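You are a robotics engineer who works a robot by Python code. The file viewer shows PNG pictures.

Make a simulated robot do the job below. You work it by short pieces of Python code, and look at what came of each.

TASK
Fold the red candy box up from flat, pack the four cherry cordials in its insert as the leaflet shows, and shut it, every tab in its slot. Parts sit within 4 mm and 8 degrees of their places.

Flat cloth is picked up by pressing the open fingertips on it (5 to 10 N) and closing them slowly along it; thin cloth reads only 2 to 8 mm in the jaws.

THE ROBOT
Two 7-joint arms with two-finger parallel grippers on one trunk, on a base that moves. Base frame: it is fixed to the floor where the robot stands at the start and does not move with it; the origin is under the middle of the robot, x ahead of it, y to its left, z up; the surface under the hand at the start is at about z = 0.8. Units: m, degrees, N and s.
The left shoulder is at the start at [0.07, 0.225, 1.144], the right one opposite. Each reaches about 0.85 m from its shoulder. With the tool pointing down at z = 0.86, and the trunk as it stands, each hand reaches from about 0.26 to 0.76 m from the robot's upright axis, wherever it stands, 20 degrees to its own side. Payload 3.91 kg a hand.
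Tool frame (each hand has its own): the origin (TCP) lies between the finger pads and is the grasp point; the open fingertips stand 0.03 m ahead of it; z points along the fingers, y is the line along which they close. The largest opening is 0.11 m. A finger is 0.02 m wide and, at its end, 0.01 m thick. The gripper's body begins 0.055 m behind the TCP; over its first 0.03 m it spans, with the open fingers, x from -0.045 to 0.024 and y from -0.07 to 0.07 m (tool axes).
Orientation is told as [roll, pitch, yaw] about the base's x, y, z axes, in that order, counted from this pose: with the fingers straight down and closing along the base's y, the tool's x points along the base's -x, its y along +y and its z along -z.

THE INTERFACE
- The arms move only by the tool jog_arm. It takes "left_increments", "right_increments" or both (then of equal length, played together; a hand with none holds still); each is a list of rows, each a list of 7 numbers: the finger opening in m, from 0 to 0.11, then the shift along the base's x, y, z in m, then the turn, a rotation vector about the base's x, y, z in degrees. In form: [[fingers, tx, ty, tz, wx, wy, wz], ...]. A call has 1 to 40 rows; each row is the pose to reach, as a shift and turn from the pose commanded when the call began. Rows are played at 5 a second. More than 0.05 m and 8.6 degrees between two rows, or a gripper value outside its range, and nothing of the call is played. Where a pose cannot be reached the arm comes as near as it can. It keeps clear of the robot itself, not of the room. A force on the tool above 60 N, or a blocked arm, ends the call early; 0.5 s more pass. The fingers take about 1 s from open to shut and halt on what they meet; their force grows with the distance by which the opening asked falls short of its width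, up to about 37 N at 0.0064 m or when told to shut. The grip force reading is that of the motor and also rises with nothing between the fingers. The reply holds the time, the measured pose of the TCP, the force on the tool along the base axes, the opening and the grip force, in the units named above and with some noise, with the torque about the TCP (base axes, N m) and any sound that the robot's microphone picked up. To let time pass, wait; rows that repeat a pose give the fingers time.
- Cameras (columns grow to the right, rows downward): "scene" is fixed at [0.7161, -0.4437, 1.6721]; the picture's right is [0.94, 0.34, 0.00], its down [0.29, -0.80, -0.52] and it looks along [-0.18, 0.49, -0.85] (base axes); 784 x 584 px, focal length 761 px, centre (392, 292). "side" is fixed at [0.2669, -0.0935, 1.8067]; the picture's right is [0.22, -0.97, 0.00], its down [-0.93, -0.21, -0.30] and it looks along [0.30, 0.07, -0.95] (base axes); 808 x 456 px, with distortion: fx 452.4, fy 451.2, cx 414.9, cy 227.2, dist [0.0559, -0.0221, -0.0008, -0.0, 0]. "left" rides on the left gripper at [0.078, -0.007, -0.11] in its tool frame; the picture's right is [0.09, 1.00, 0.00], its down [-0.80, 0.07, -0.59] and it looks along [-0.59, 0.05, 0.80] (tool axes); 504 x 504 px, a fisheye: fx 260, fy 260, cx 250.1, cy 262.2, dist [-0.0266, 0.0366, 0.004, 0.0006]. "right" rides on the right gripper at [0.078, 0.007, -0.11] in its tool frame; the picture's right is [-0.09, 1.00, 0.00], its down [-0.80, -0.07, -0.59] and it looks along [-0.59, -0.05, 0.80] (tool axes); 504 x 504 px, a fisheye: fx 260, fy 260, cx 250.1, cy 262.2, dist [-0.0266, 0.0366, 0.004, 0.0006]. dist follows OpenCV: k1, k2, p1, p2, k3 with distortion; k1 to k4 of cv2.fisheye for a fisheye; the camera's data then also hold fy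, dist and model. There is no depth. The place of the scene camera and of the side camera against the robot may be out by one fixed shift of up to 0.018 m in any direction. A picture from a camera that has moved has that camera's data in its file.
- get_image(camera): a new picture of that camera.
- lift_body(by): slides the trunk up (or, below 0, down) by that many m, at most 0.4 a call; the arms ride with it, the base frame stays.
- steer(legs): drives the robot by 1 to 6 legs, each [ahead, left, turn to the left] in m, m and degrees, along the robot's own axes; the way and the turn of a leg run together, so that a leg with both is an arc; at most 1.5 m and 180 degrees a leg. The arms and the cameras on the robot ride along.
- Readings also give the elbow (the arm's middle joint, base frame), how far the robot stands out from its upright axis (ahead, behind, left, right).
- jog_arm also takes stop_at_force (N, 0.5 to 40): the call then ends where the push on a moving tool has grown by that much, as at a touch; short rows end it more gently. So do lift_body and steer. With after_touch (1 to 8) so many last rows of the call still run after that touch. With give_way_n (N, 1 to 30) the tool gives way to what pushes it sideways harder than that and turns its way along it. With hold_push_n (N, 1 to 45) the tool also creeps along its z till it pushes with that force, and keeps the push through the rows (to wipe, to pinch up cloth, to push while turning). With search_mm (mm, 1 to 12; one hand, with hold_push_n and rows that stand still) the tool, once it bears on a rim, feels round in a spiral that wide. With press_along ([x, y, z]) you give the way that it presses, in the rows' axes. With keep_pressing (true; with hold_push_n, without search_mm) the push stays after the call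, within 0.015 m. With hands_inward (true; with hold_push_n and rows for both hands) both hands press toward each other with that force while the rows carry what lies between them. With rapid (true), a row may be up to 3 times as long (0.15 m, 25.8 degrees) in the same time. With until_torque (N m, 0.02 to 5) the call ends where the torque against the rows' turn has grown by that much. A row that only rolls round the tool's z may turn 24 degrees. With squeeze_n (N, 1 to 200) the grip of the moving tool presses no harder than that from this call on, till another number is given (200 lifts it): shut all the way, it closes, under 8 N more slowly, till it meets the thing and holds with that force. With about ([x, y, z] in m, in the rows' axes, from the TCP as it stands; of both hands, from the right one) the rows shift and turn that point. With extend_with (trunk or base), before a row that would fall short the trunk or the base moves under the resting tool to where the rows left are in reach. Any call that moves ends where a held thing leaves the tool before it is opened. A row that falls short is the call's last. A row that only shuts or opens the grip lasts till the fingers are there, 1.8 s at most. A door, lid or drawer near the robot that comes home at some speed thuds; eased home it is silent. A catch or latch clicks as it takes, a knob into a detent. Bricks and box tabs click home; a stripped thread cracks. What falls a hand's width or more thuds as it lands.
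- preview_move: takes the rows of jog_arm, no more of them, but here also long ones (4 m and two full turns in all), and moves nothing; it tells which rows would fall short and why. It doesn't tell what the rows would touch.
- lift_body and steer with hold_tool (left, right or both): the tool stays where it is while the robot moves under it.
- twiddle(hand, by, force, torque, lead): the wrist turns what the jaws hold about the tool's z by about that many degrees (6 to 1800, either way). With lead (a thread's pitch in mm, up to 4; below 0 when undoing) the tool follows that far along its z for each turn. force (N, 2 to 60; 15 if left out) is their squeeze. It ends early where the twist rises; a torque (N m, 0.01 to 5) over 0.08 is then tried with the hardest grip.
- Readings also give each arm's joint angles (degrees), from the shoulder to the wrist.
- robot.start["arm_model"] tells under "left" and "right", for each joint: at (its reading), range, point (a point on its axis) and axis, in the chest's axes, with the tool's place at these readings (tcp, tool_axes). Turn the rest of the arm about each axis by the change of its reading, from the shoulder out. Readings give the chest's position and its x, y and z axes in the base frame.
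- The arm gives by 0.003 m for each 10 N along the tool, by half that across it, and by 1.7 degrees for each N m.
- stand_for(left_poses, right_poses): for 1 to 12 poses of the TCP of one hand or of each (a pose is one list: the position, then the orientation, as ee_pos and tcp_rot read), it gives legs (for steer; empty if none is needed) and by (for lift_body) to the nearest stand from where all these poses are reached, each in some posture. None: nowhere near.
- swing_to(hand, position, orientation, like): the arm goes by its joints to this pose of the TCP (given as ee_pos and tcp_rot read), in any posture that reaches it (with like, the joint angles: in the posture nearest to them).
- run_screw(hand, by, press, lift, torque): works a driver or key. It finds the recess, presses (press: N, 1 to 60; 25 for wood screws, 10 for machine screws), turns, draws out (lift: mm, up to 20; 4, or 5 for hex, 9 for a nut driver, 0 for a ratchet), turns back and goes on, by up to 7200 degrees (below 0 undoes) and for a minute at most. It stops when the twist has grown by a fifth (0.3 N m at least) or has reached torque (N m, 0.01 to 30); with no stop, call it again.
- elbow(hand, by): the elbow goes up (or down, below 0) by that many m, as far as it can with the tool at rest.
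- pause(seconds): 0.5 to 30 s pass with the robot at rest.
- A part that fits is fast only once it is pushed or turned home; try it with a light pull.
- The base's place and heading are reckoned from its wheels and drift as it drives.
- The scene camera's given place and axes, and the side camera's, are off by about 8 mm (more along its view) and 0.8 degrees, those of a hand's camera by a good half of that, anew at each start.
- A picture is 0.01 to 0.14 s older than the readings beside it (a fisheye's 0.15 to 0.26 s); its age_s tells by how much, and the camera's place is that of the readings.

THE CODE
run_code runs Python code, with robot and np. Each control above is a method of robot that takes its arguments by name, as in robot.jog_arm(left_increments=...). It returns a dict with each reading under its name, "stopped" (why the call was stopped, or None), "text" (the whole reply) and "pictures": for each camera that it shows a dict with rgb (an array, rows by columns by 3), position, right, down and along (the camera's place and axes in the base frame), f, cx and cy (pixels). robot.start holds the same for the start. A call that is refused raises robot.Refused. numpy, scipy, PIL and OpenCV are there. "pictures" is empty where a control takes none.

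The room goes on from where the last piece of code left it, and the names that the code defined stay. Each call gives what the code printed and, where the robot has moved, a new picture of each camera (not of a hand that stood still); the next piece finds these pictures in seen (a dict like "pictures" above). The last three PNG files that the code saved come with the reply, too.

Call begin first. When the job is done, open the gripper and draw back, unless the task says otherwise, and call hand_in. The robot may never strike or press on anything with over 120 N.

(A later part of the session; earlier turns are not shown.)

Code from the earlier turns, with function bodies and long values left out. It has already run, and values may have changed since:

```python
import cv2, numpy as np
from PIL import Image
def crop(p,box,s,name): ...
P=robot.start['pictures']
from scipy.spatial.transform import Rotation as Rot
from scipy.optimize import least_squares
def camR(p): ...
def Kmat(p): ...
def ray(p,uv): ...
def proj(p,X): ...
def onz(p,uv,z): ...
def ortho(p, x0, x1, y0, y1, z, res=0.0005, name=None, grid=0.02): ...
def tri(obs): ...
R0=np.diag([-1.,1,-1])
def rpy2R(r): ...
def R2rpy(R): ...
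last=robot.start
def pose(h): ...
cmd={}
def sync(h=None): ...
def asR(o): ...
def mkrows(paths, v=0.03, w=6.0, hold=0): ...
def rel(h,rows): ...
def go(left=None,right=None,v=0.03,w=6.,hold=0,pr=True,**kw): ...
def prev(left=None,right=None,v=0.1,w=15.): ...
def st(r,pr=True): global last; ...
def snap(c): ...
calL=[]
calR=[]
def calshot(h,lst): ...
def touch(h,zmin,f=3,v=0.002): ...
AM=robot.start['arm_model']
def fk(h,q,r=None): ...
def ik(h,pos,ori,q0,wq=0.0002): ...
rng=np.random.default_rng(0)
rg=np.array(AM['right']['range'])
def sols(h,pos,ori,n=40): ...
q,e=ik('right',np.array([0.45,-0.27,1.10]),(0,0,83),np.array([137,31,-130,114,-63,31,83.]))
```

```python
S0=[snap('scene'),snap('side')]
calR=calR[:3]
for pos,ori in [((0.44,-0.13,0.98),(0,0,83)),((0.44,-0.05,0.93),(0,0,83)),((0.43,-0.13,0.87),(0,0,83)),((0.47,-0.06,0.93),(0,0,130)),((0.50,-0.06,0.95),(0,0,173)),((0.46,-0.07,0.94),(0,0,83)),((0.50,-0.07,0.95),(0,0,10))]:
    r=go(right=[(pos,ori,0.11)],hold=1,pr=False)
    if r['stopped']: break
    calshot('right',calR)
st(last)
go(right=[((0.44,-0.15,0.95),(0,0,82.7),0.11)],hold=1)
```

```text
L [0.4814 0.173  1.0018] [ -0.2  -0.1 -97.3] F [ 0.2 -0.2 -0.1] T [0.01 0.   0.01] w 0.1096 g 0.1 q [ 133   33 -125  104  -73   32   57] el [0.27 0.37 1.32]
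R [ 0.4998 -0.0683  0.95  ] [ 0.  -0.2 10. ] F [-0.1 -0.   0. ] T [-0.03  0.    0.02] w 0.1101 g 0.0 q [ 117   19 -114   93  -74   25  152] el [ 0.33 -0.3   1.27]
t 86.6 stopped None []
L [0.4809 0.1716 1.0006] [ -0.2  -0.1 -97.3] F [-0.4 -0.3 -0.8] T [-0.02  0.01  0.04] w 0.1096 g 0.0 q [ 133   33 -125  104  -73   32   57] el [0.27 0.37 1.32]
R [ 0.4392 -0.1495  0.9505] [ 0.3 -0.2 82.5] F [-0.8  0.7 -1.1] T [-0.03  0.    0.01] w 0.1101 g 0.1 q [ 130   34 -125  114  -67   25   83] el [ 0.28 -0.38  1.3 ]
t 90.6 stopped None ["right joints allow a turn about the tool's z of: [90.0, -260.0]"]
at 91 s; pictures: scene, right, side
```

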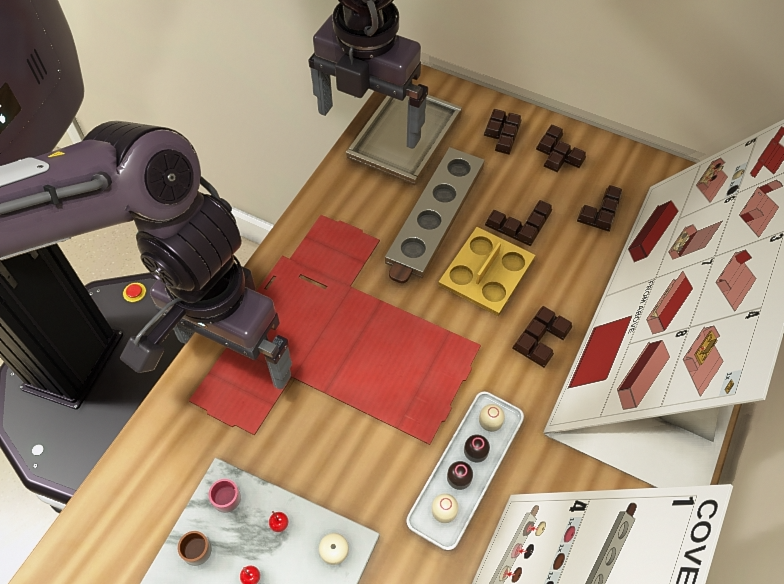

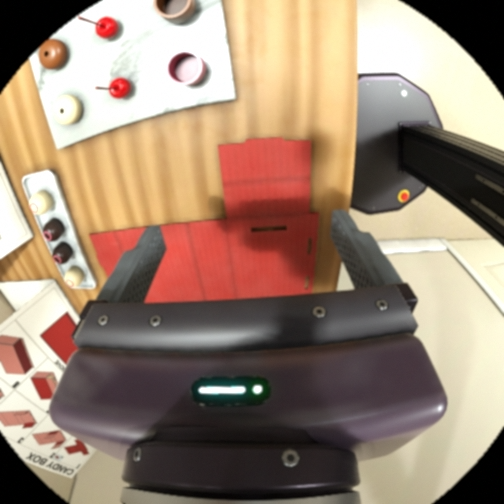

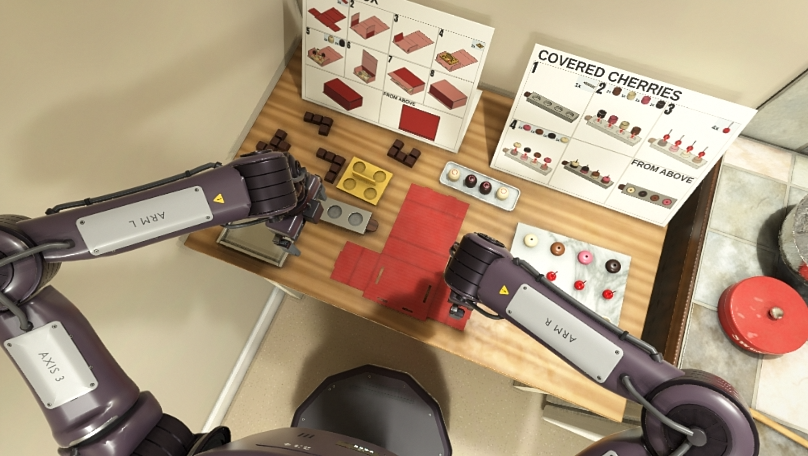

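```python
from scipy.ndimage import map_coordinates
ZT=0.8015; TH=0.002
def corr(p,c):
    # c: 3 shift (cam axes), 3 rot (cam axes, rad)
    q=dict(p); R=camR(p); q['position']=p['position']+R@c[:3]; R2=R@Rot.from_rotvec(c[3:6]).as_matrix()
    q['right'],q['down'],q['along']=R2.T; return q
def b2w(B,uvz):
    a=np.atleast_2d(np.array(uvz,float)); c,s=np.cos(np.radians(B[2])),np.sin(np.radians(B[2]))
    return np.c_[B[0]+c*a[:,0]-s*a[:,1],B[1]+s*a[:,0]+c*a[:,1],ZT+a[:,2]]
def w2b(B,X):
    a=np.atleast_2d(np.array(X,float)); c,s=np.cos(np.radians(B[2])),np.sin(np.radians(B[2]))
    dx,dy=a[:,0]-B[0],a[:,1]-B[1]
    return np.c_[c*dx+s*dy,-s*dx+c*dy,a[:,2]-ZT]
# dims: W, uf, us (half width of side flap), vE, uE, slot v, slot hw, slot hl, fslot u, fslot hw
D0=np.array([0.073,-0.056,0.0455,0.1555,0.234,0.056,0.0025,0.0205,-0.051,0.0025])
def edges(D):
    W,uf,us,vE,uE,sv,sw,sl,fu,fw=D; E=[]
    # (p0,p1,outward normal,n)
    E.append(((uf,-W+0.004),(uf,W-0.004),(-1,0),16))
    for s in(1,-1):
        E.append(((us+0.008,s*W),(uE-0.005,s*W),(0,s),20))
        E.append(((-us,s*(W+0.006)),(-us,s*(vE-0.005)),(-1,0),10))
        E.append(((us,s*(W+0.006)),(us,s*(vE-0.005)),(1,0),10))
        E.append(((-us+0.004,s*vE),(-0.024,s*vE),(0,s),4)); E.append(((us-0.004,s*vE),(0.024,s*vE),(0,s),4))
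        E.append(((uE,s*0.047),(uE,s*(W-0.004)),(1,0),4))
    E.append(((uE,-0.013),(uE,0.013),(1,0),4))
    pts=[];nr=[]
    for a,b,n,k in E:
        for t in np.linspace(0,1,k): pts.append(np.array(a)*(1-t)+np.array(b)*t); nr.append(n)
    return np.array(pts),np.array(nr,float)
def red(p):
    im=p['rgb'].astype(float); return (im[...,0]-im[...,1])/(im[...,0]+im[...,1]+10)
def findedges(p,B,D,rng_m=0.006,z=TH/2,idx=None):
    pts,nr=edges(D); rd=red(p); G=p['rgb'].astype(float).sum(2); out=[]
    ts=np.linspace(-rng_m-0.003,rng_m+0.003,81)
    for i,(a,n) in enumerate(zip(pts,nr)):
        if idx is not None and i not in idx: continue
        X=b2w(B,np.c_[a+ts[:,None]*n,np.full(len(ts),z)]); uv=proj(p,X)
        if uv.min()<3 or uv[:,0].max()>rd.shape[1]-3 or uv[:,1].max()>rd.shape[0]-3: continue
        if p.get('model')=='fisheye' and uv[:,1].max()>285: continue
        f=map_coordinates(rd,[uv[:,1],uv[:,0]],order=1); g=map_coordinates(G,[uv[:,1],uv[:,0]],order=1)
        hi,lo=f[:5].mean(),f[-5:].mean()
        if hi<0.38 or lo>0.33 or lo<0.06 or hi-lo<0.2 or g[-5:].mean()<150: continue
        mid=(hi+lo)/2; k=np.where((f[:-1]>=mid)&(f[1:]<mid))[0]
        if len(k)!=1: continue
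        k=k[0]; s=(f[k]-mid)/(f[k]-f[k+1]); out.append((i,uv[k]*(1-s)+uv[k+1]*s))
    return out
B=np.array([0.4468,-0.026,-7.4]); D=D0.copy()
C={'left':np.zeros(6),'right':np.zeros(6),'scene':np.zeros(6),'side':np.zeros(6)}
C['scene'][:3]=camR(P['scene']).T@np.array([0.012,-0.016,-0.022])
views=[('left',p) for p in calL]+[('right',p) for p in calR]+[('scene',P['scene']),('side',P['side'])]
def resid(x,obs):
    B=x[:3]; D=D0.copy(); D[:5]=x[3:8]; Cs={k:x[8+6*i:14+6*i] for i,k in enumerate(['left','right','scene','side'])}
    pts,nr=edges(D); out=[]
    for (k,p),o in zip(views,obs):
        if not o: continue
        q=corr(p,Cs[k]); ii=[a for a,b in o]; uv=np.array([b for a,b in o])
        b=w2b(B,onz(q,uv,ZT+TH/2))[:,:2]
        out.append(((b-pts[ii])*nr[ii]).sum(1)*1000)
    for k in Cs: out.append(np.r_[Cs[k][:3]/(0.004 if k in('left','right') else 0.02),Cs[k][3:]/0.012]*0.5)
    return np.concatenate(out)
x=np.r_[B,D[:5],C['left'],C['right'],C['scene'],C['side']]
for it,rm in enumerate([0.012,0.008,0.004,0.003]):
    obs=[findedges(corr(p,C[k]),B,D,rm) for k,p in views]
    s=least_squares(resid,x,args=(obs,),loss='soft_l1',f_scale=0.7,x_scale=np.r_[.001,.001,.1,np.full(29,.001)]); x=s.x
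    B=x[:3]; D[:5]=x[3:8]; C={k:x[8+6*i:14+6*i] for i,k in enumerate(['left','right','scene','side'])}
    print([len(o) for o in obs],np.sqrt(np.mean(s.fun**2)),B,D[:5])
print(C)
i=0
for (k,p),o in zip(views,obs):
    print(k,len(o),np.sqrt(np.mean(s.fun[i:i+len(o)]**2)).round(2),end='; '); i+=len(o)
def bortho(p,B,u0,u1,v0,v1,z,res=0.0003,name=None,grid=0.01):
    us=np.arange(u1,u0,-res); vs=np.arange(v1,v0,-res); V,U=np.meshgrid(vs,us)
    uv=proj(p,b2w(B,np.c_[U.ravel(),V.ravel(),np.full(U.size,z)])).astype(np.float32)
    im=cv2.remap(p['rgb'],uv[:,0].reshape(U.shape),uv[:,1].reshape(U.shape),cv2.INTER_CUBIC); out=im.copy()
    if grid:
        for a in np.arange(np.ceil(u0/grid),u1/grid):
            r=int(round((u1-a*grid)/res)); cv2.putText(out,'%d'%round(a*grid*1000),(2,r+4),0,0.4,(0,0,255),1)
            for b in np.arange(np.ceil(v0/grid),v1/grid): cv2.circle(out,(int(round((v1-b*grid)/res)),r),1,(0,255,255),-1)
        for b in np.arange(np.ceil(v0/grid),v1/grid):
            if grid/res>35 or b%2==0: cv2.putText(out,'%d'%round(b*grid*1000),(int(round((v1-b*grid)/res))-12,12),0,0.4,(0,0,255),1)
    if name: Image.fromarray(out).save(name)
    return out
bortho(corr(P['scene'],C['scene']),B,-0.08,0.26,-0.18,0.18,TH,0.0003,'a.png')
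bortho(corr(calL[3],C['left']),B,-0.07,0.11,0.0,0.18,TH,0.00015,'b.png');
```

```text
[90, 66, 61, 43, 47, 58, 77, 84, 97, 62, 63, 80, 47, 79, 76, 79, 90, 47, 116] 1.183232644056347 [ 0.4388 -0.0218 -8.6189] [ 0.0736 -0.058   0.0468  0.159   0.2358]
[92, 81, 102, 52, 73, 92, 85, 99, 108, 71, 67, 90, 49, 88, 92, 86, 96, 115, 118] 0.7353839132169433 [ 0.4388 -0.0218 -8.64  ] [ 0.0737 -0.0582  0.0468  0.1587  0.236 ]
[93, 80, 101, 53, 81, 93, 96, 99, 108, 77, 68, 92, 51, 92, 95, 87, 96, 121, 118] 0.6586793692669449 [ 0.4388 -0.0218 -8.6489] [ 0.0737 -0.0582  0.0468  0.1587  0.236 ]
[98, 81, 102, 53, 84, 95, 97, 95, 110, 81, 71, 93, 52, 92, 97, 89, 96, 120, 118] 0.6504923615117536 [ 0.4388 -0.0218 -8.6634] [ 0.0737 -0.0582  0.0468  0.1587  0.236 ]
{'left': array([ 0.0059, -0.0029, -0.011 , -0.0102, -0.0058,  0.0094]), 'right': array([ 0.0025,  0.0003, -0.0056, -0.0047,  0.0011,  0.0077]), 'scene': array([0.0011, 0.0066, 0.0162, 0.0004, 0.0118, 0.0119]), 'side': array([ 0.0014,  0.0052,  0.0001,  0.0019, -0.006 , -0.0008])}
left 98 0.59; left 81 0.77; left 102 0.51; left 53 1.5; left 84 0.97; left 95 0.47; left 97 1.05; right 95 0.54; right 110 0.68; right 81 0.38; right 71 0.54; right 93 0.46; right 52 0.65; right 92 0.33; right 97 0.76; right 89 0.5; right 96 0.66; scene 120 0.32; side 118 0.22;
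at 91 s; pictures: a.png, b.png
```

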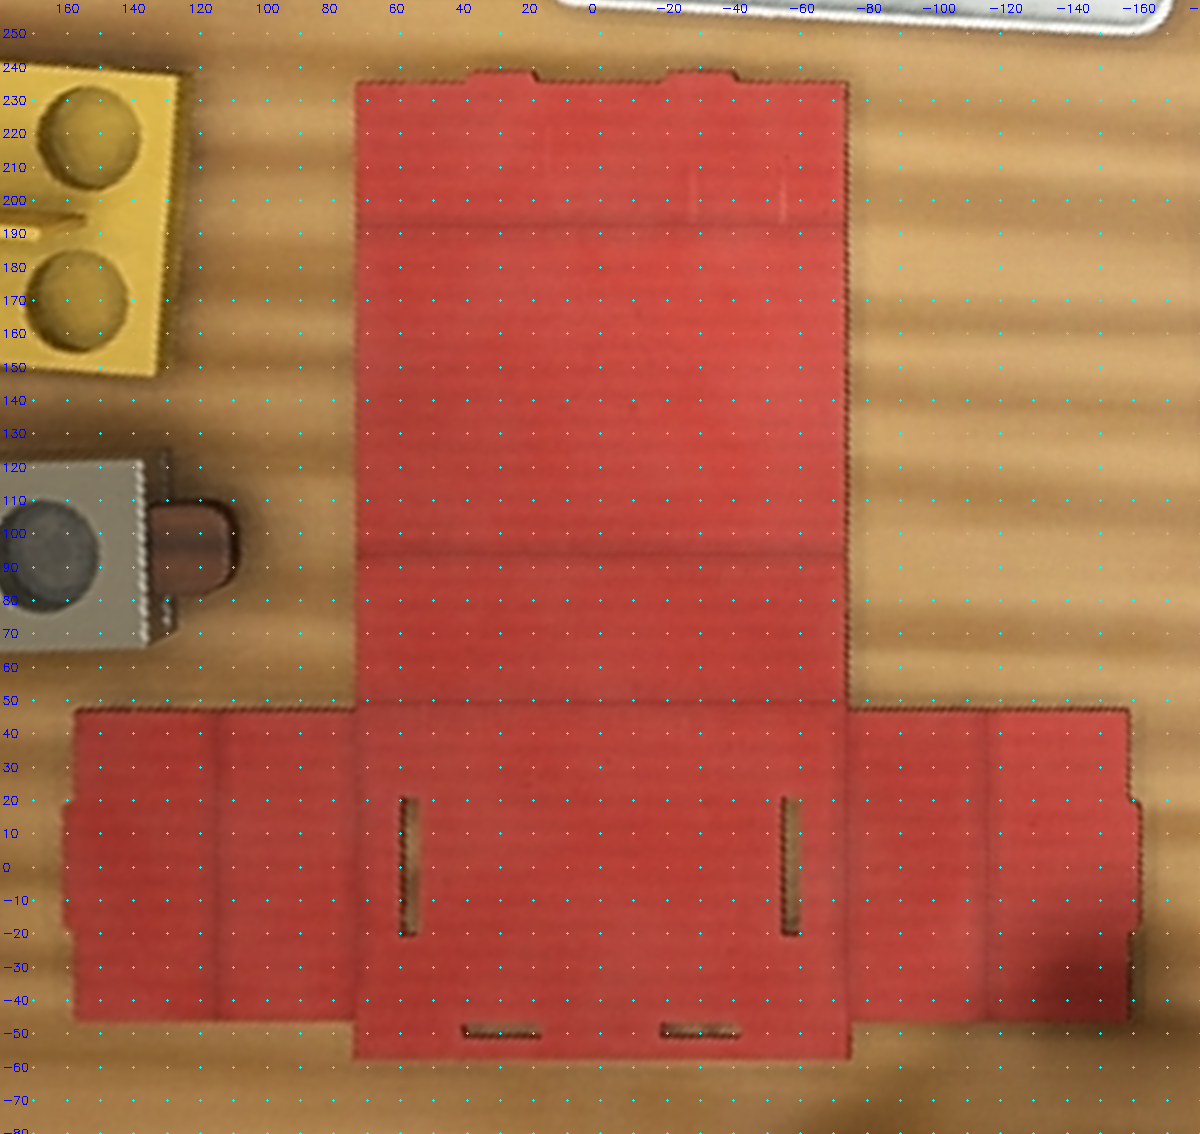

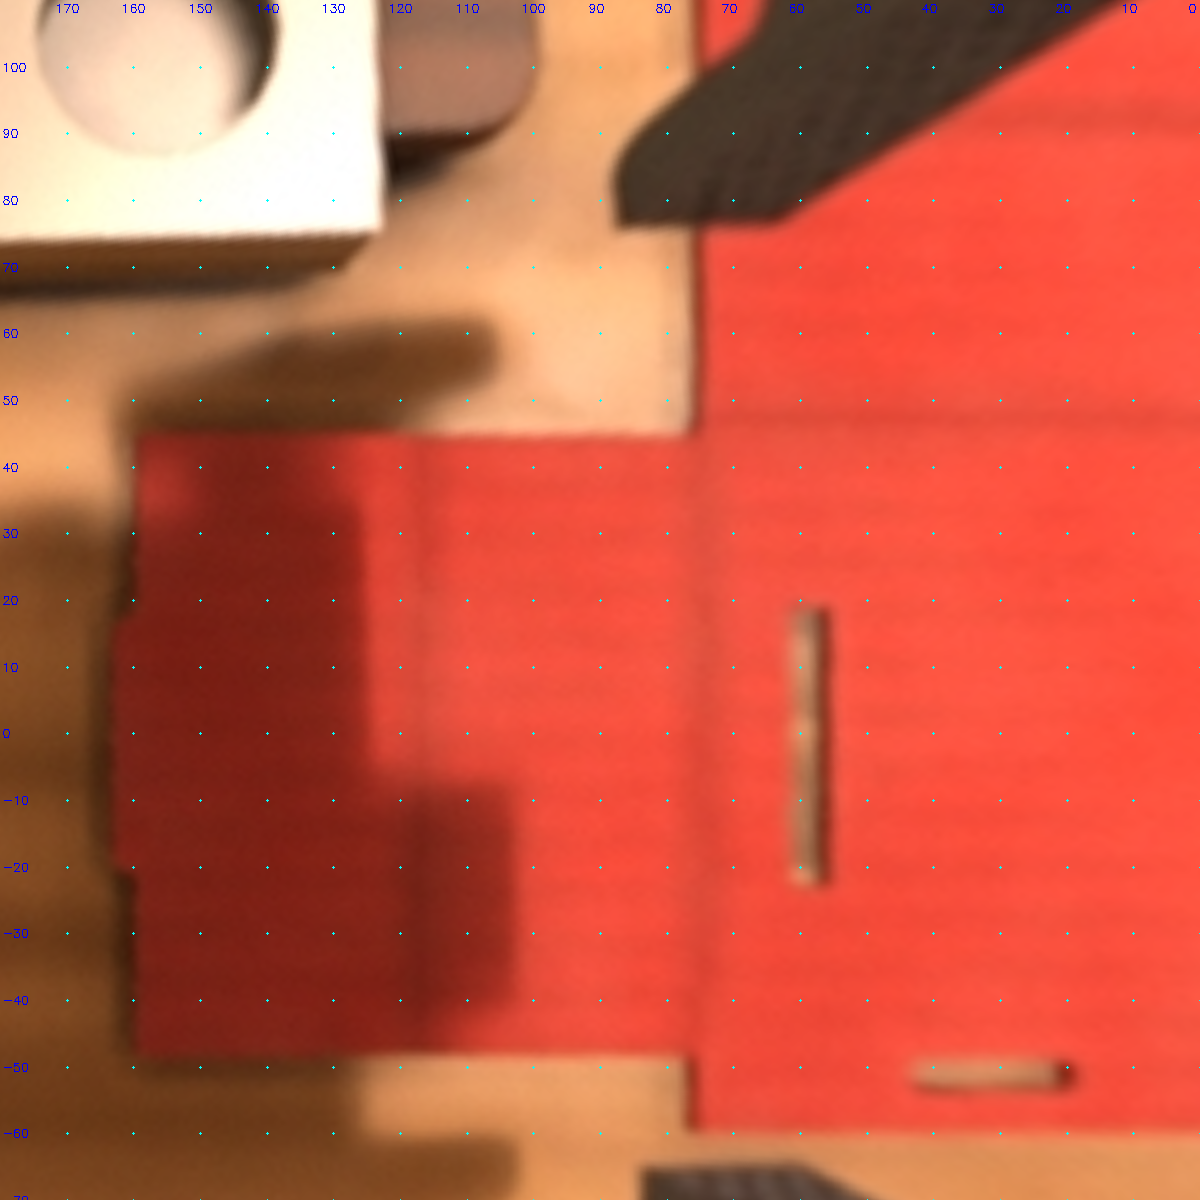

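```python
def t2w(tcp,pts): return tcp[0]+np.atleast_2d(pts)@tcp[1].T
tips=np.array([[0.01,-0.055,0.03],[-0.01,-0.055,0.03],[0.01,0.055,0.03],[-0.01,0.055,0.03]])
def overlay(p,pts,box,s,name=None,col=(0,255,0),lines=None,gamma=1):
    a=(255*(p['rgb']/255.)**gamma).astype(np.uint8)
    im=np.array(Image.fromarray(a).crop(box).resize((int((box[2]-box[0])*s),int((box[3]-box[1])*s)),Image.BICUBIC))
    f=lambda X:((proj(p,X)+0.5-box[:2])*s-0.5)
    if pts is not None:
        for u in f(pts): cv2.circle(im,(int(round(u[0])),int(round(u[1]))),3,col,1)
    for L in lines or []:
        L=np.array(L); LL=np.concatenate([np.linspace(L[i],L[i+1],8) for i in range(len(L)-1)])
        cv2.polylines(im,[np.round(f(LL)*16).astype(np.int32)],False,col,1,cv2.LINE_AA,4)
    if name: Image.fromarray(im).save(name)
    return im
ims=[]
for h,p in(('left',calL[1]),('right',calR[3])):
    q=corr(p,C[h]); print(proj(q,t2w(p['tcp'],tips)),proj(p,t2w(p['tcp'],tips)))
    ims.append(np.hstack([overlay(q,t2w(p['tcp'],tips),b,10,gamma=0.7) for b in((120,205,180,265),(310,205,370,265))]))
Image.fromarray(np.vstack(ims)).save('a.png')
```

```text
[[158.8675 215.4257]
 [161.8235 240.7366]
 [323.6932 226.2742]
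 [317.3147 250.7126]] [[160.8429 209.1483]
 [163.3669 236.6497]
 [335.7933 223.1817]
 [328.2547 249.1716]]
[[160.4919 225.1497]
 [168.2276 250.1971]
 [330.7484 209.8253]
 [328.881  236.7098]] [[161.7705 224.7778]
 [169.516  250.7983]
 [337.9296 210.5734]
 [335.4427 238.2723]]
at 91 s; pictures: a.png
```

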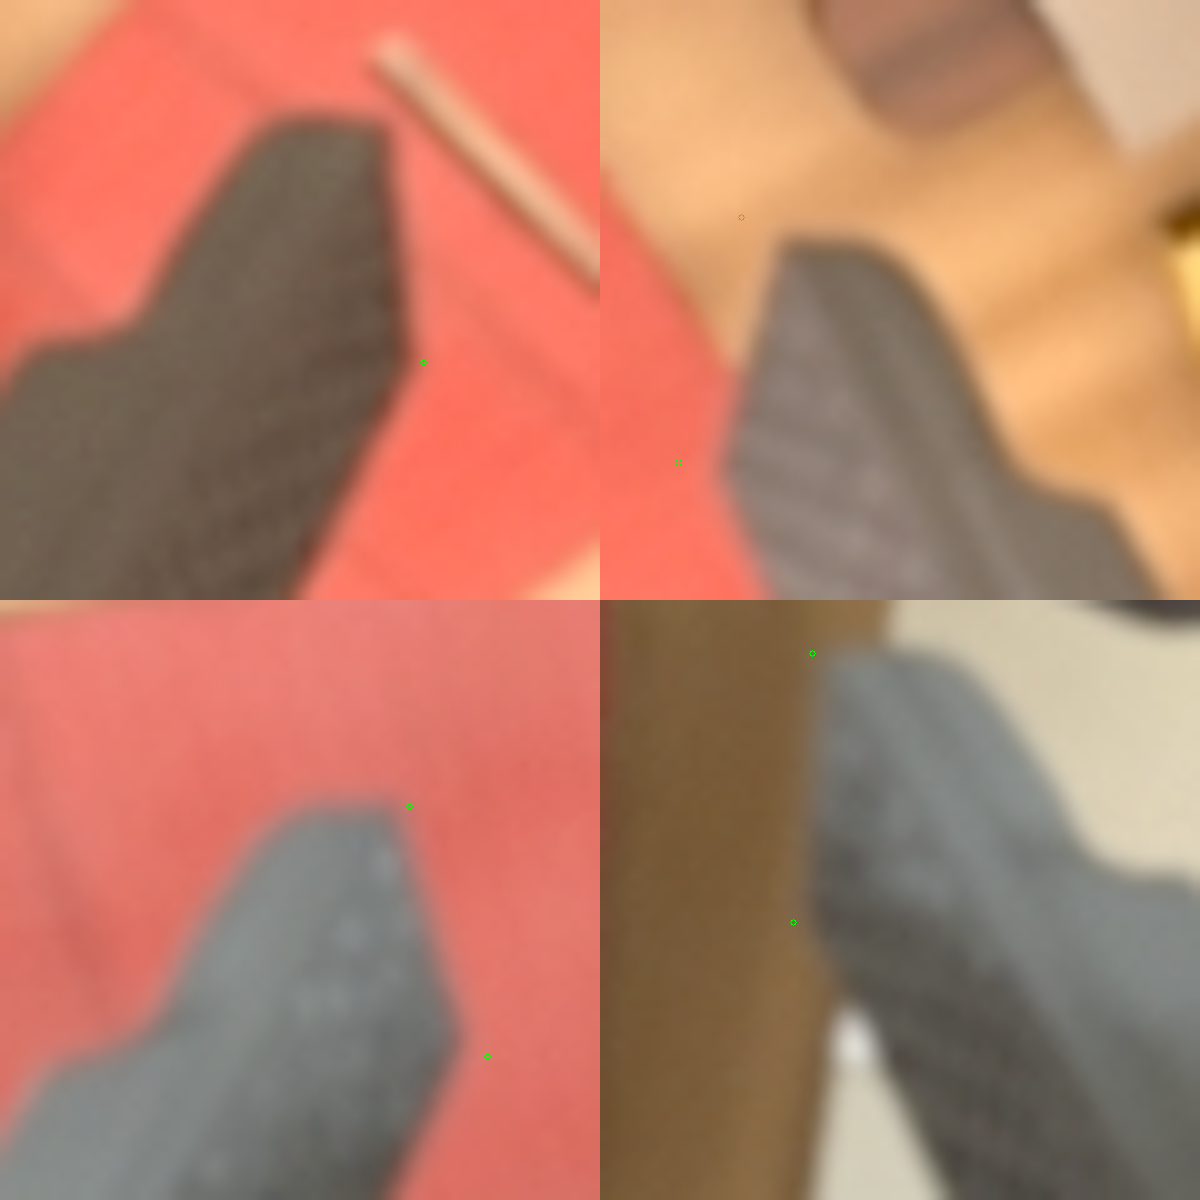

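```python
tipobs={'left':np.array([(158.3,216.7),(160.7,240),(327.5,228.3),(321.5,251.3)]),'right':np.array([(159.2,224.7),(165.8,248),(332,209.5),(330.3,235.5)])}
tips=np.array([[0.0097,-0.055,0.03],[-0.0097,-0.055,0.03],[0.0097,0.055,0.03],[-0.0097,0.055,0.03]])
KS=['left','right','scene','side']
def resid2(x,obs):
    B=x[:3]; D=D0.copy(); D[:5]=x[3:8]; Cs={k:x[8+6*i:14+6*i] for i,k in enumerate(KS)}
    A={'left':x[32:36],'right':x[36:40]}
    pts,nr=edges(D); out=[]
    for (k,p),o in zip(views,obs):
        q=corr(p,Cs[k]); ii=[a for a,b in o]; uv=np.array([b for a,b in o]); Bk=B
        if k in A: q['position']=q['position']+A[k][:3]; Bk=B+np.array([0,0,A[k][3]])
        b=w2b(Bk,onz(q,uv,ZT+TH/2))[:,:2]
        out.append(((b-pts[ii])*nr[ii]).sum(1)*1000)
    for k in Cs: out.append(np.r_[Cs[k][:3]/(0.004 if k in('left','right') else 0.02),Cs[k][3:]/0.012]*0.5)
    for k,lst in(('left',calL),('right',calR)):
        e=np.mean([proj(corr(p,Cs[k]),t2w(p['tcp'],tips)) for p in lst],0)-tipobs[k]; out.append(e.ravel()*3)
        out.append(A[k]/np.array([0.002,0.002,0.002,0.3]))
    return np.concatenate(out)
x2=np.r_[x,np.zeros(8)]
s=least_squares(resid2,x2,args=(obs,),loss='soft_l1',f_scale=1,x_scale=np.r_[.001,.001,.1,np.full(32,.001),.1,.001,.001,.001,.1]); x2=s.x
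print(x2[:8],'\n',x2[8:32].reshape(4,6),'\n',x2[32:].reshape(2,4))
i=0
for (k,p),o in zip(views,obs):
    print(k,len(o),np.sqrt(np.mean(s.fun[i:i+len(o)]**2)).round(2),end='; '); i+=len(o)
print(s.fun[-24:])
```

```text
[ 0.4388 -0.022  -8.3649  0.0737 -0.0582  0.0468  0.1587  0.2361] 
 [[ 0.0059 -0.003  -0.0094 -0.007  -0.0028  0.0051]
 [ 0.0026 -0.     -0.0051 -0.0046  0.0034  0.0035]
 [ 0.0045  0.0057  0.0165 -0.0001  0.0081  0.0078]
 [ 0.0009  0.0062  0.0003  0.003  -0.006  -0.006 ]] 
 [[-0.0007  0.0001  0.0016 -0.0082]
 [ 0.0007 -0.0001  0.0006  0.0025]]
left 98 0.39; left 81 1.05; left 102 0.49; left 53 1.4; left 84 0.72; left 95 0.77; left 97 0.56; right 95 0.49; right 110 0.63; right 81 0.45; right 71 0.49; right 93 0.46; right 52 0.6; right 92 0.4; right 97 0.37; right 89 0.45; right 96 0.37; scene 120 0.33; side 118 0.22; [ 0.9253 -0.1033  2.3197  5.0709 -3.8063 -0.4807 -5.2747  2.6526 -0.3702  0.071   0.8224 -0.0272  1.0366 -1.223   3.464   2.5239 -3.5435  0.8934 -4.4246
  1.6786  0.3736 -0.0738  0.3     0.0084]
at 91 s; pictures: none, as the robot has not moved
```

```python
B=x2[:3].copy(); D[:5]=x2[3:8]; C={k:x2[8+6*i:14+6*i].copy() for i,k in enumerate(KS)}; AO={'left':x2[32:35].copy(),'right':x2[36:39].copy()}
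def cam(k,p=None):
    q=corr(p if p is not None else snap(k),C[k])
    if k in AO: q['position']=q['position']+AO[k]
    return q
def Rx(a): return Rot.from_euler('x',a,degrees=True).as_matrix()
def Ry(a): return Rot.from_euler('y',a,degrees=True).as_matrix()
def Rz(a): return Rot.from_euler('z',a,degrees=True).as_matrix()
def bori(roll=0,pitch=0,yaw=0): return Rz(B[2])@Rx(roll)@Ry(pitch)@Rz(yaw)@R0
def tipP(uvz_mm,R,g=None,tx=0):
    # TCP pose such that the point (tx,0,30mm) of the tool lies at uvz (mm, box frame, z above table)
    return (b2w(B,np.array(uvz_mm)/1000.)[0]-R@np.array([tx/1000.,0,0.03]),R,g)
def tipB(h,tx=0):
    p,R=pose(h); return np.round(w2b(B,p+R@np.array([tx/1000.,0,0.03]))[0]*1000,1)
sync()
RL=bori(0,0,-90); RR=bori(30,0,90)
prev(left=[tipP((0,128,100),RL,0.11),tipP((0,128,20),RL,0.11)],right=[tipP((0,-50,70),RR,0.05),tipP((0,-40,25),RR,0.05)])
go(left=[tipP((0,128,100),RL,0.11),tipP((0,128,40),RL,0.106)],right=[tipP((0,-50,70),RR,0.05),tipP((0,-40,25),RR,0.05)],hold=2)
print(tipB('left'),tipB('right'))
```

```text
every row is in reach
L [0.4565 0.1042 0.8724] [  0.3   0.  -98.4] F [ 0.1 -0.2 -0.4] T [-0.01 -0.02  0.  ] w 0.1057 g 0.0 q [ 116   25 -124  107  -62   16   70] el [0.32 0.34 1.26]
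R [ 0.4314 -0.0775  0.8522] [ -0.4 -30.1  81.9] F [-0.1 -0.1 -0. ] T [0.02 0.01 0.  ] w 0.0497 g 0.1 q [ 108   48 -125  118  -36    7   78] el [ 0.28 -0.44  1.2 ]
t 93.0 stopped None ["left joints allow a turn about the tool's z of: [250.0, -110.0]", "right joints allow a turn about the tool's z of: [100.0, -250.0]"]
[ -0.7 127.4  40.9] [  0.9 -41.   24.7]
at 93 s; pictures: scene, right, left, side
```

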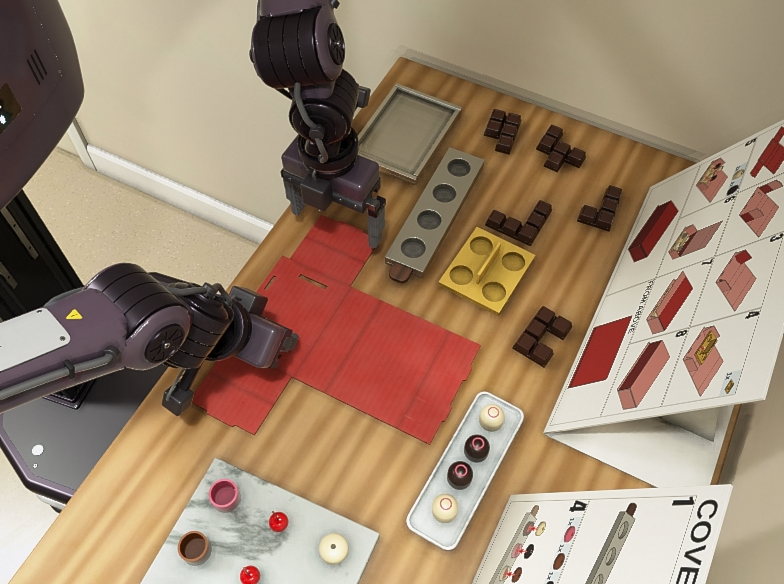

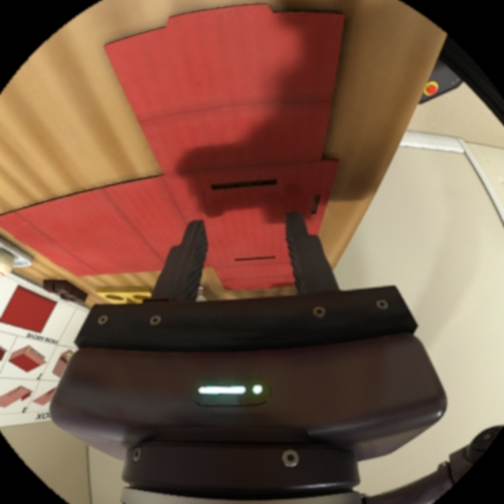

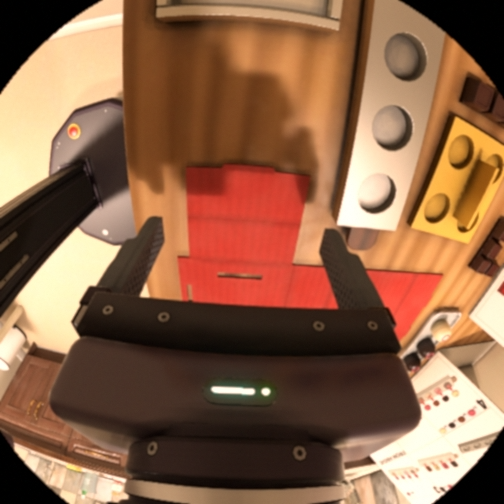

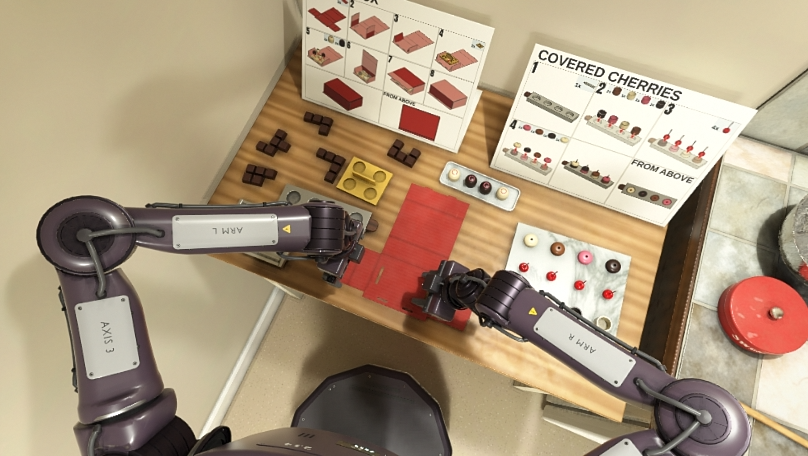

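```python
def settle(h,target,n=2,tol=0.0005):
    # correct the commanded pose so that the measured pose meets the target (free air only)
    for i in range(n):
        ps=[];Rs=[]
        for k in range(2):
            st(robot.pause(seconds=0.5),False); p,R=pose(h); ps.append(p); Rs.append(R)
        cmd[h]=(np.mean(ps,0),Rot.from_matrix(Rs).mean().as_matrix())
        e=np.linalg.norm(cmd[h][0]-target[0]); go(**{h:[target]},v=0.01,hold=1,pr=False)
        if e<tol: break
go(left=[tipP((0,111,12),RL,0.104)],v=0.01,hold=1,pr=False)
settle('left',tipP((0,111,8),RL,0.104),1); print(tipB('left'))
r=touch('left',0.826,f=3,v=0.001); print(tipB('left'))
p=cam('left'); overlay(p,None,(120,120,380,300),5,'a.png');
```

```text
[ -1.5 109.7   7.6]
STOP stopped in row 13 (left hand): the force on the tool changed by as much as was asked; the commanded pose now lies on the row's line, as far along as the tool got
touch left [0.4547, 0.0867, 0.8296] [0.0, 0.0, -98.4] [0.01, 0.13, 0.96]
[ -0.1 109.8  -1.9]
at 100 s; pictures: scene, left, side, a.png
```

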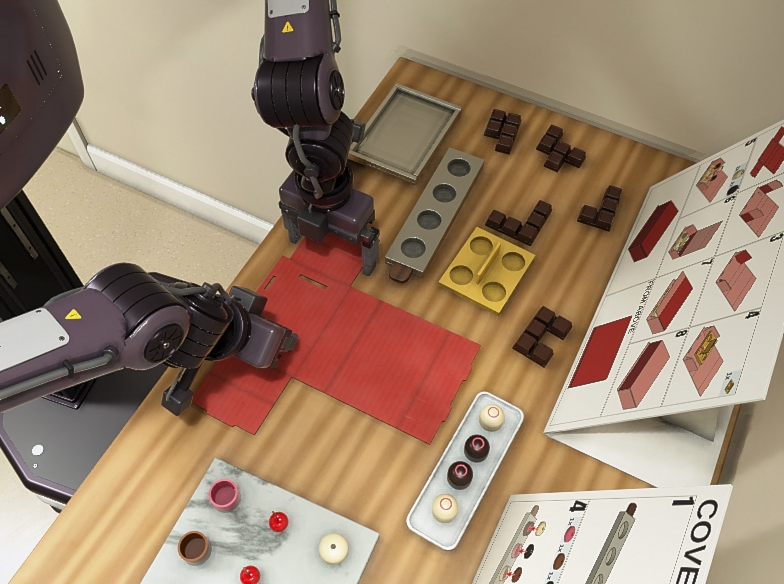

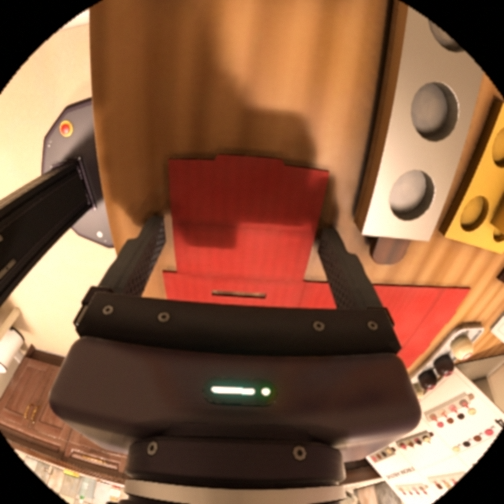

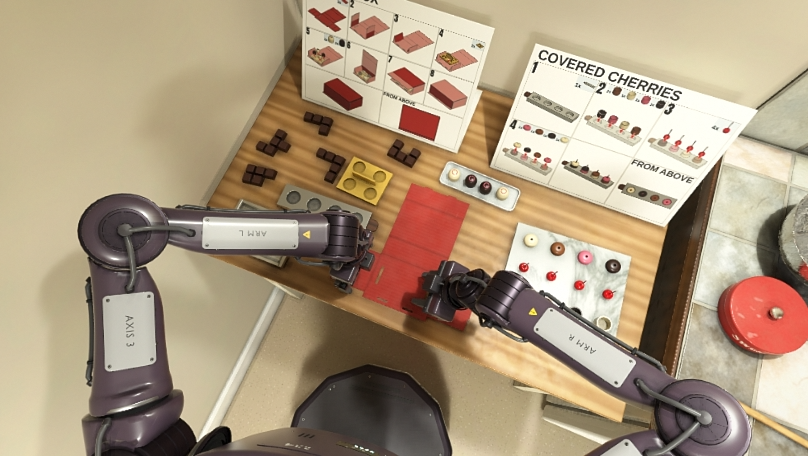

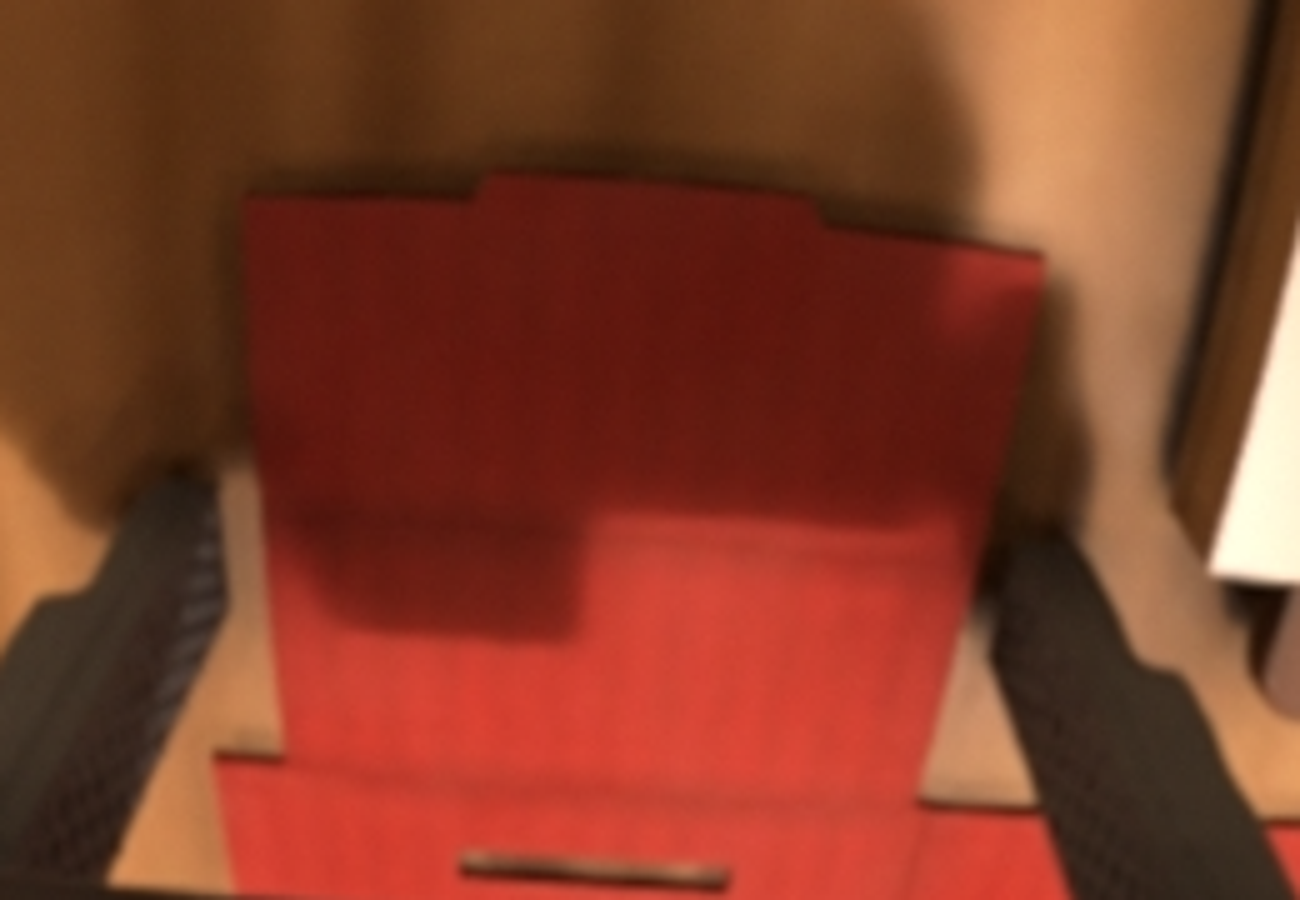

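```python
ZT=0.8003
s=least_squares(resid2,x2,args=(obs,),loss='soft_l1',f_scale=1,x_scale=np.r_[.001,.001,.1,np.full(32,.001),.1,.001,.001,.001,.1]); x2=s.x
B=x2[:3].copy(); D[:5]=x2[3:8]; C={k:x2[8+6*i:14+6*i].copy() for i,k in enumerate(KS)}; AO={'left':x2[32:35].copy(),'right':x2[36:39].copy()}
print(B,AO)
for i in range(3): st(robot.pause(seconds=0.5),False); print(tipB('left'),tipB('right'),last['left_mean force'])
p0=cmd['left'][0]+np.array([0,0,-0.0006])
go(left=[(p0,None,0.104)],hold=2)
go(left=[(p0,None,0.099),(p0,None,0.085)],hold=4,squeeze_n=10)
print(tipB('left'))
p=cam('left'); overlay(p,None,(120,120,380,300),5,'a.png');
```

```text
[ 0.4388 -0.022  -8.366 ] {'left': array([-0.0007,  0.0001,  0.0005]), 'right': array([ 0.0007, -0.0002, -0.0005])}
[ -0.1 109.8  -0.7] [  0.8 -41.2  26. ] [-0.25, 0.18, 0.88]
[ -0.1 109.8  -0.7] [  0.7 -41.1  26. ] [-0.44, 0.49, 0.59]
[ -0.1 109.8  -0.7] [  0.8 -41.1  26. ] [0.49, 0.51, 0.84]
L [0.4547 0.0867 0.8296] [  0.    0.  -98.4] F [0.3 0.1 1.8] T [-0.02 -0.02  0.01] w 0.1041 g 0.1 q [ 111   20 -126  104  -58   12   72] el [0.34 0.31 1.24]
R [ 0.4313 -0.0777  0.8522] [ -0.5 -30.   81.8] F [-0.3  0.3  0.3] T [-0.02 -0.01  0.03] w 0.0497 g 0.0 q [ 108   48 -125  118  -36    7   78] el [ 0.28 -0.43  1.2 ]
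t 102.1 stopped None ["left joints allow a turn about the tool's z of: [250.0, -110.0]"]
L [0.4543 0.0868 0.8296] [  0.    0.  -98.4] F [1.2 0.1 2.2] T [-0.04 -0.04 -0.02] w 0.0933 g 11.1 q [ 111   21 -126  104  -58   12   72] el [0.34 0.31 1.24]
R [ 0.4313 -0.0777  0.8523] [ -0.5 -30.   81.8] F [-0.1 -0.1 -0.1] T [-0.02  0.02 -0.01] w 0.0497 g 0.0 q [ 108   48 -125  118  -36    7   78] el [ 0.28 -0.43  1.2 ]
t 104.5 stopped None ["left joints allow a turn about the tool's z of: [250.0, -110.0]"]
[ -0.5 109.9  -0.7]
at 105 s; pictures: scene, left, side, a.png
```

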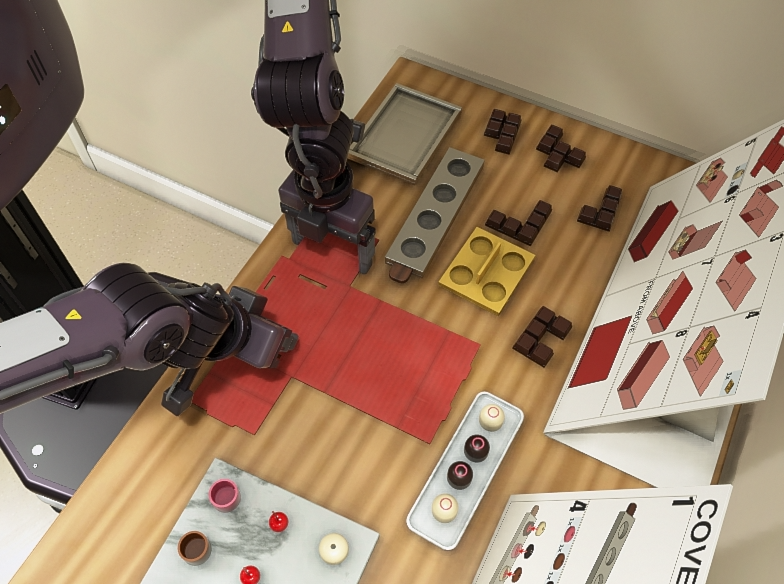

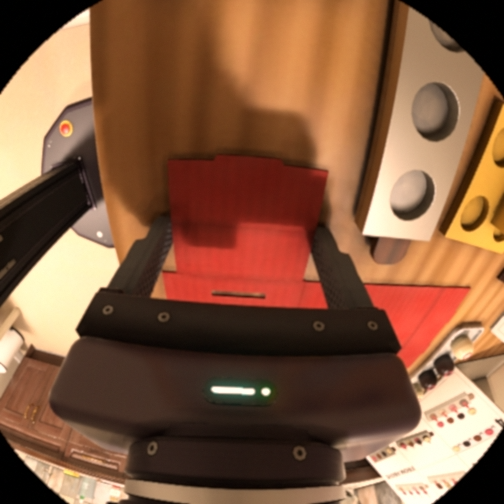

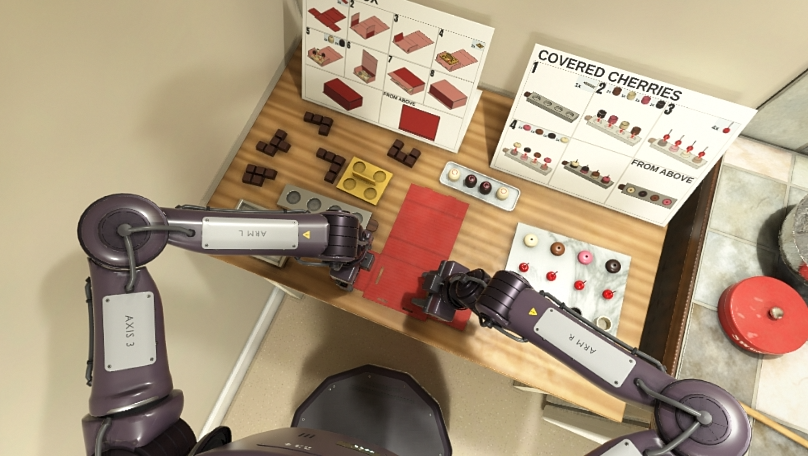

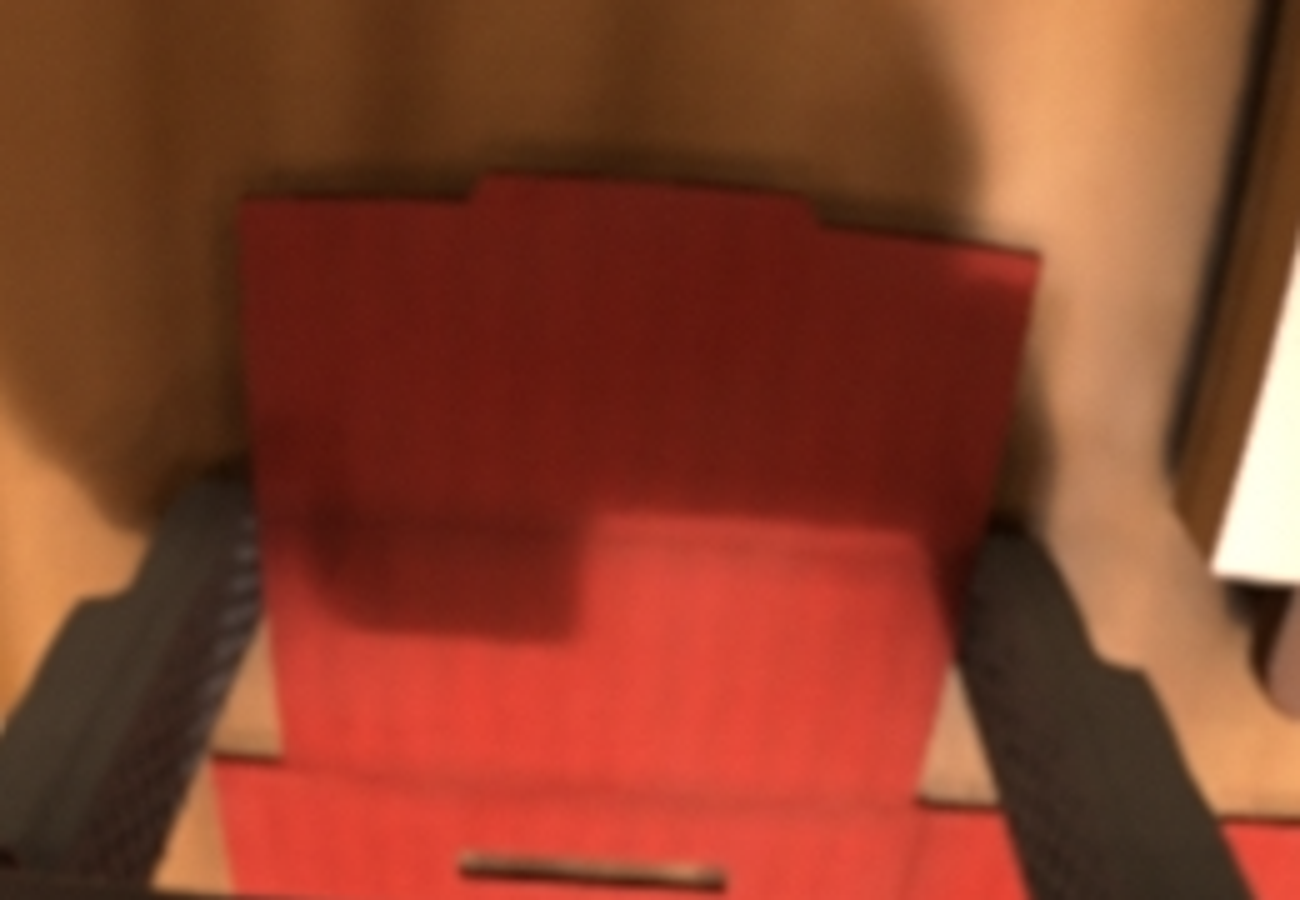

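```python
go(right=[tipP((0,-40,13),RR,0.05)],v=0.01,pr=False)
r=touch('right',cmd['right'][0][2]-0.012,f=3,v=0.0015); print(tipB('right'))
go(right=[(cmd['right'][0]+np.array([0,0,-0.0025]),None,None)],v=0.001,hold=2)
def arc(h,c_mm,axis,ang,step=3,start=None,g=None):
    # waypoints turning the commanded pose about a box-frame axis through c
    p0,Rr0=start or cmd[h]; c=b2w(B,np.array(c_mm)/1000.)[0]; a=Rz(B[2])@np.array(axis,float); n=int(np.ceil(abs(ang)/step)); out=[]
    for k in range(1,n+1):
        Q=Rot.from_rotvec(a*np.radians(ang*k/n)).as_matrix(); out.append((c+Q@(p0-c),Q@Rr0,g))
    return out
prev(left=arc('left',(0,74,1),(1,0,0),45,9))
go(left=arc('left',(0,74,1),(1,0,0),20,2),hold=2); print(tipB('left'))
crop(snap('scene'),(200,160,440,400),5,'a.png')
```

```text
STOP stopped in row 5 (right hand): the force on the tool changed by as much as was asked; the commanded pose now lies on the row's line, as far along as the tool got
touch right [0.4316, -0.0773, 0.8326] [-0.2, -30.1, 81.8] [0.16, -0.19, 0.5]
[  1.  -40.7   6.3]
L [0.454  0.0867 0.8302] [  0.    0.  -98.4] F [ 1.  -0.1  1.9] T [ 0.    0.02 -0.02] w 0.0933 g 11.0 q [ 111   20 -126  104  -58   12   72] el [0.34 0.31 1.24]
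R [ 0.4317 -0.0772  0.8323] [ -0.3 -30.3  81.9] F [-0.5  0.   5.4] T [0.06 0.08 0.  ] w 0.0498 g 0.1 q [ 105   47 -126  117  -34    6   76] el [ 0.29 -0.43  1.19]
t 108.5 stopped None ["right joints allow a turn about the tool's z of: [100.0, -250.0]"]
left hand would fall short: row 5 (row 5: the arm would meet the robot's body; short by 0.005 m and 6.0 degrees; the last pose is in reach with the trunk moved by 0.25 m; with extend_with the robot looks for a place from which the rows are in reach)
L [0.4529 0.0759 0.8401] [ -0.1  19.8 -98.3] F [0.2 1.5 0.6] T [-0.04 -0.08 -0.02] w 0.0935 g 10.6 q [ 112    2 -126   95  -73   15   79] el [0.35 0.22 1.25]
R [ 0.4321 -0.0781  0.834 ] [ -0.3 -30.3  81.9] F [-0.   0.3  5.5] T [0.03 0.04 0.01] w 0.0497 g 0.0 q [ 105   47 -126  117  -34    6   76] el [ 0.29 -0.43  1.19]
t 111.0 stopped None ["left joints allow a turn about the tool's z of: [260.0, -90.0]"]
[ -0.3 109.1  11.6]
at 111 s; pictures: scene, right, left, side, a.png
```

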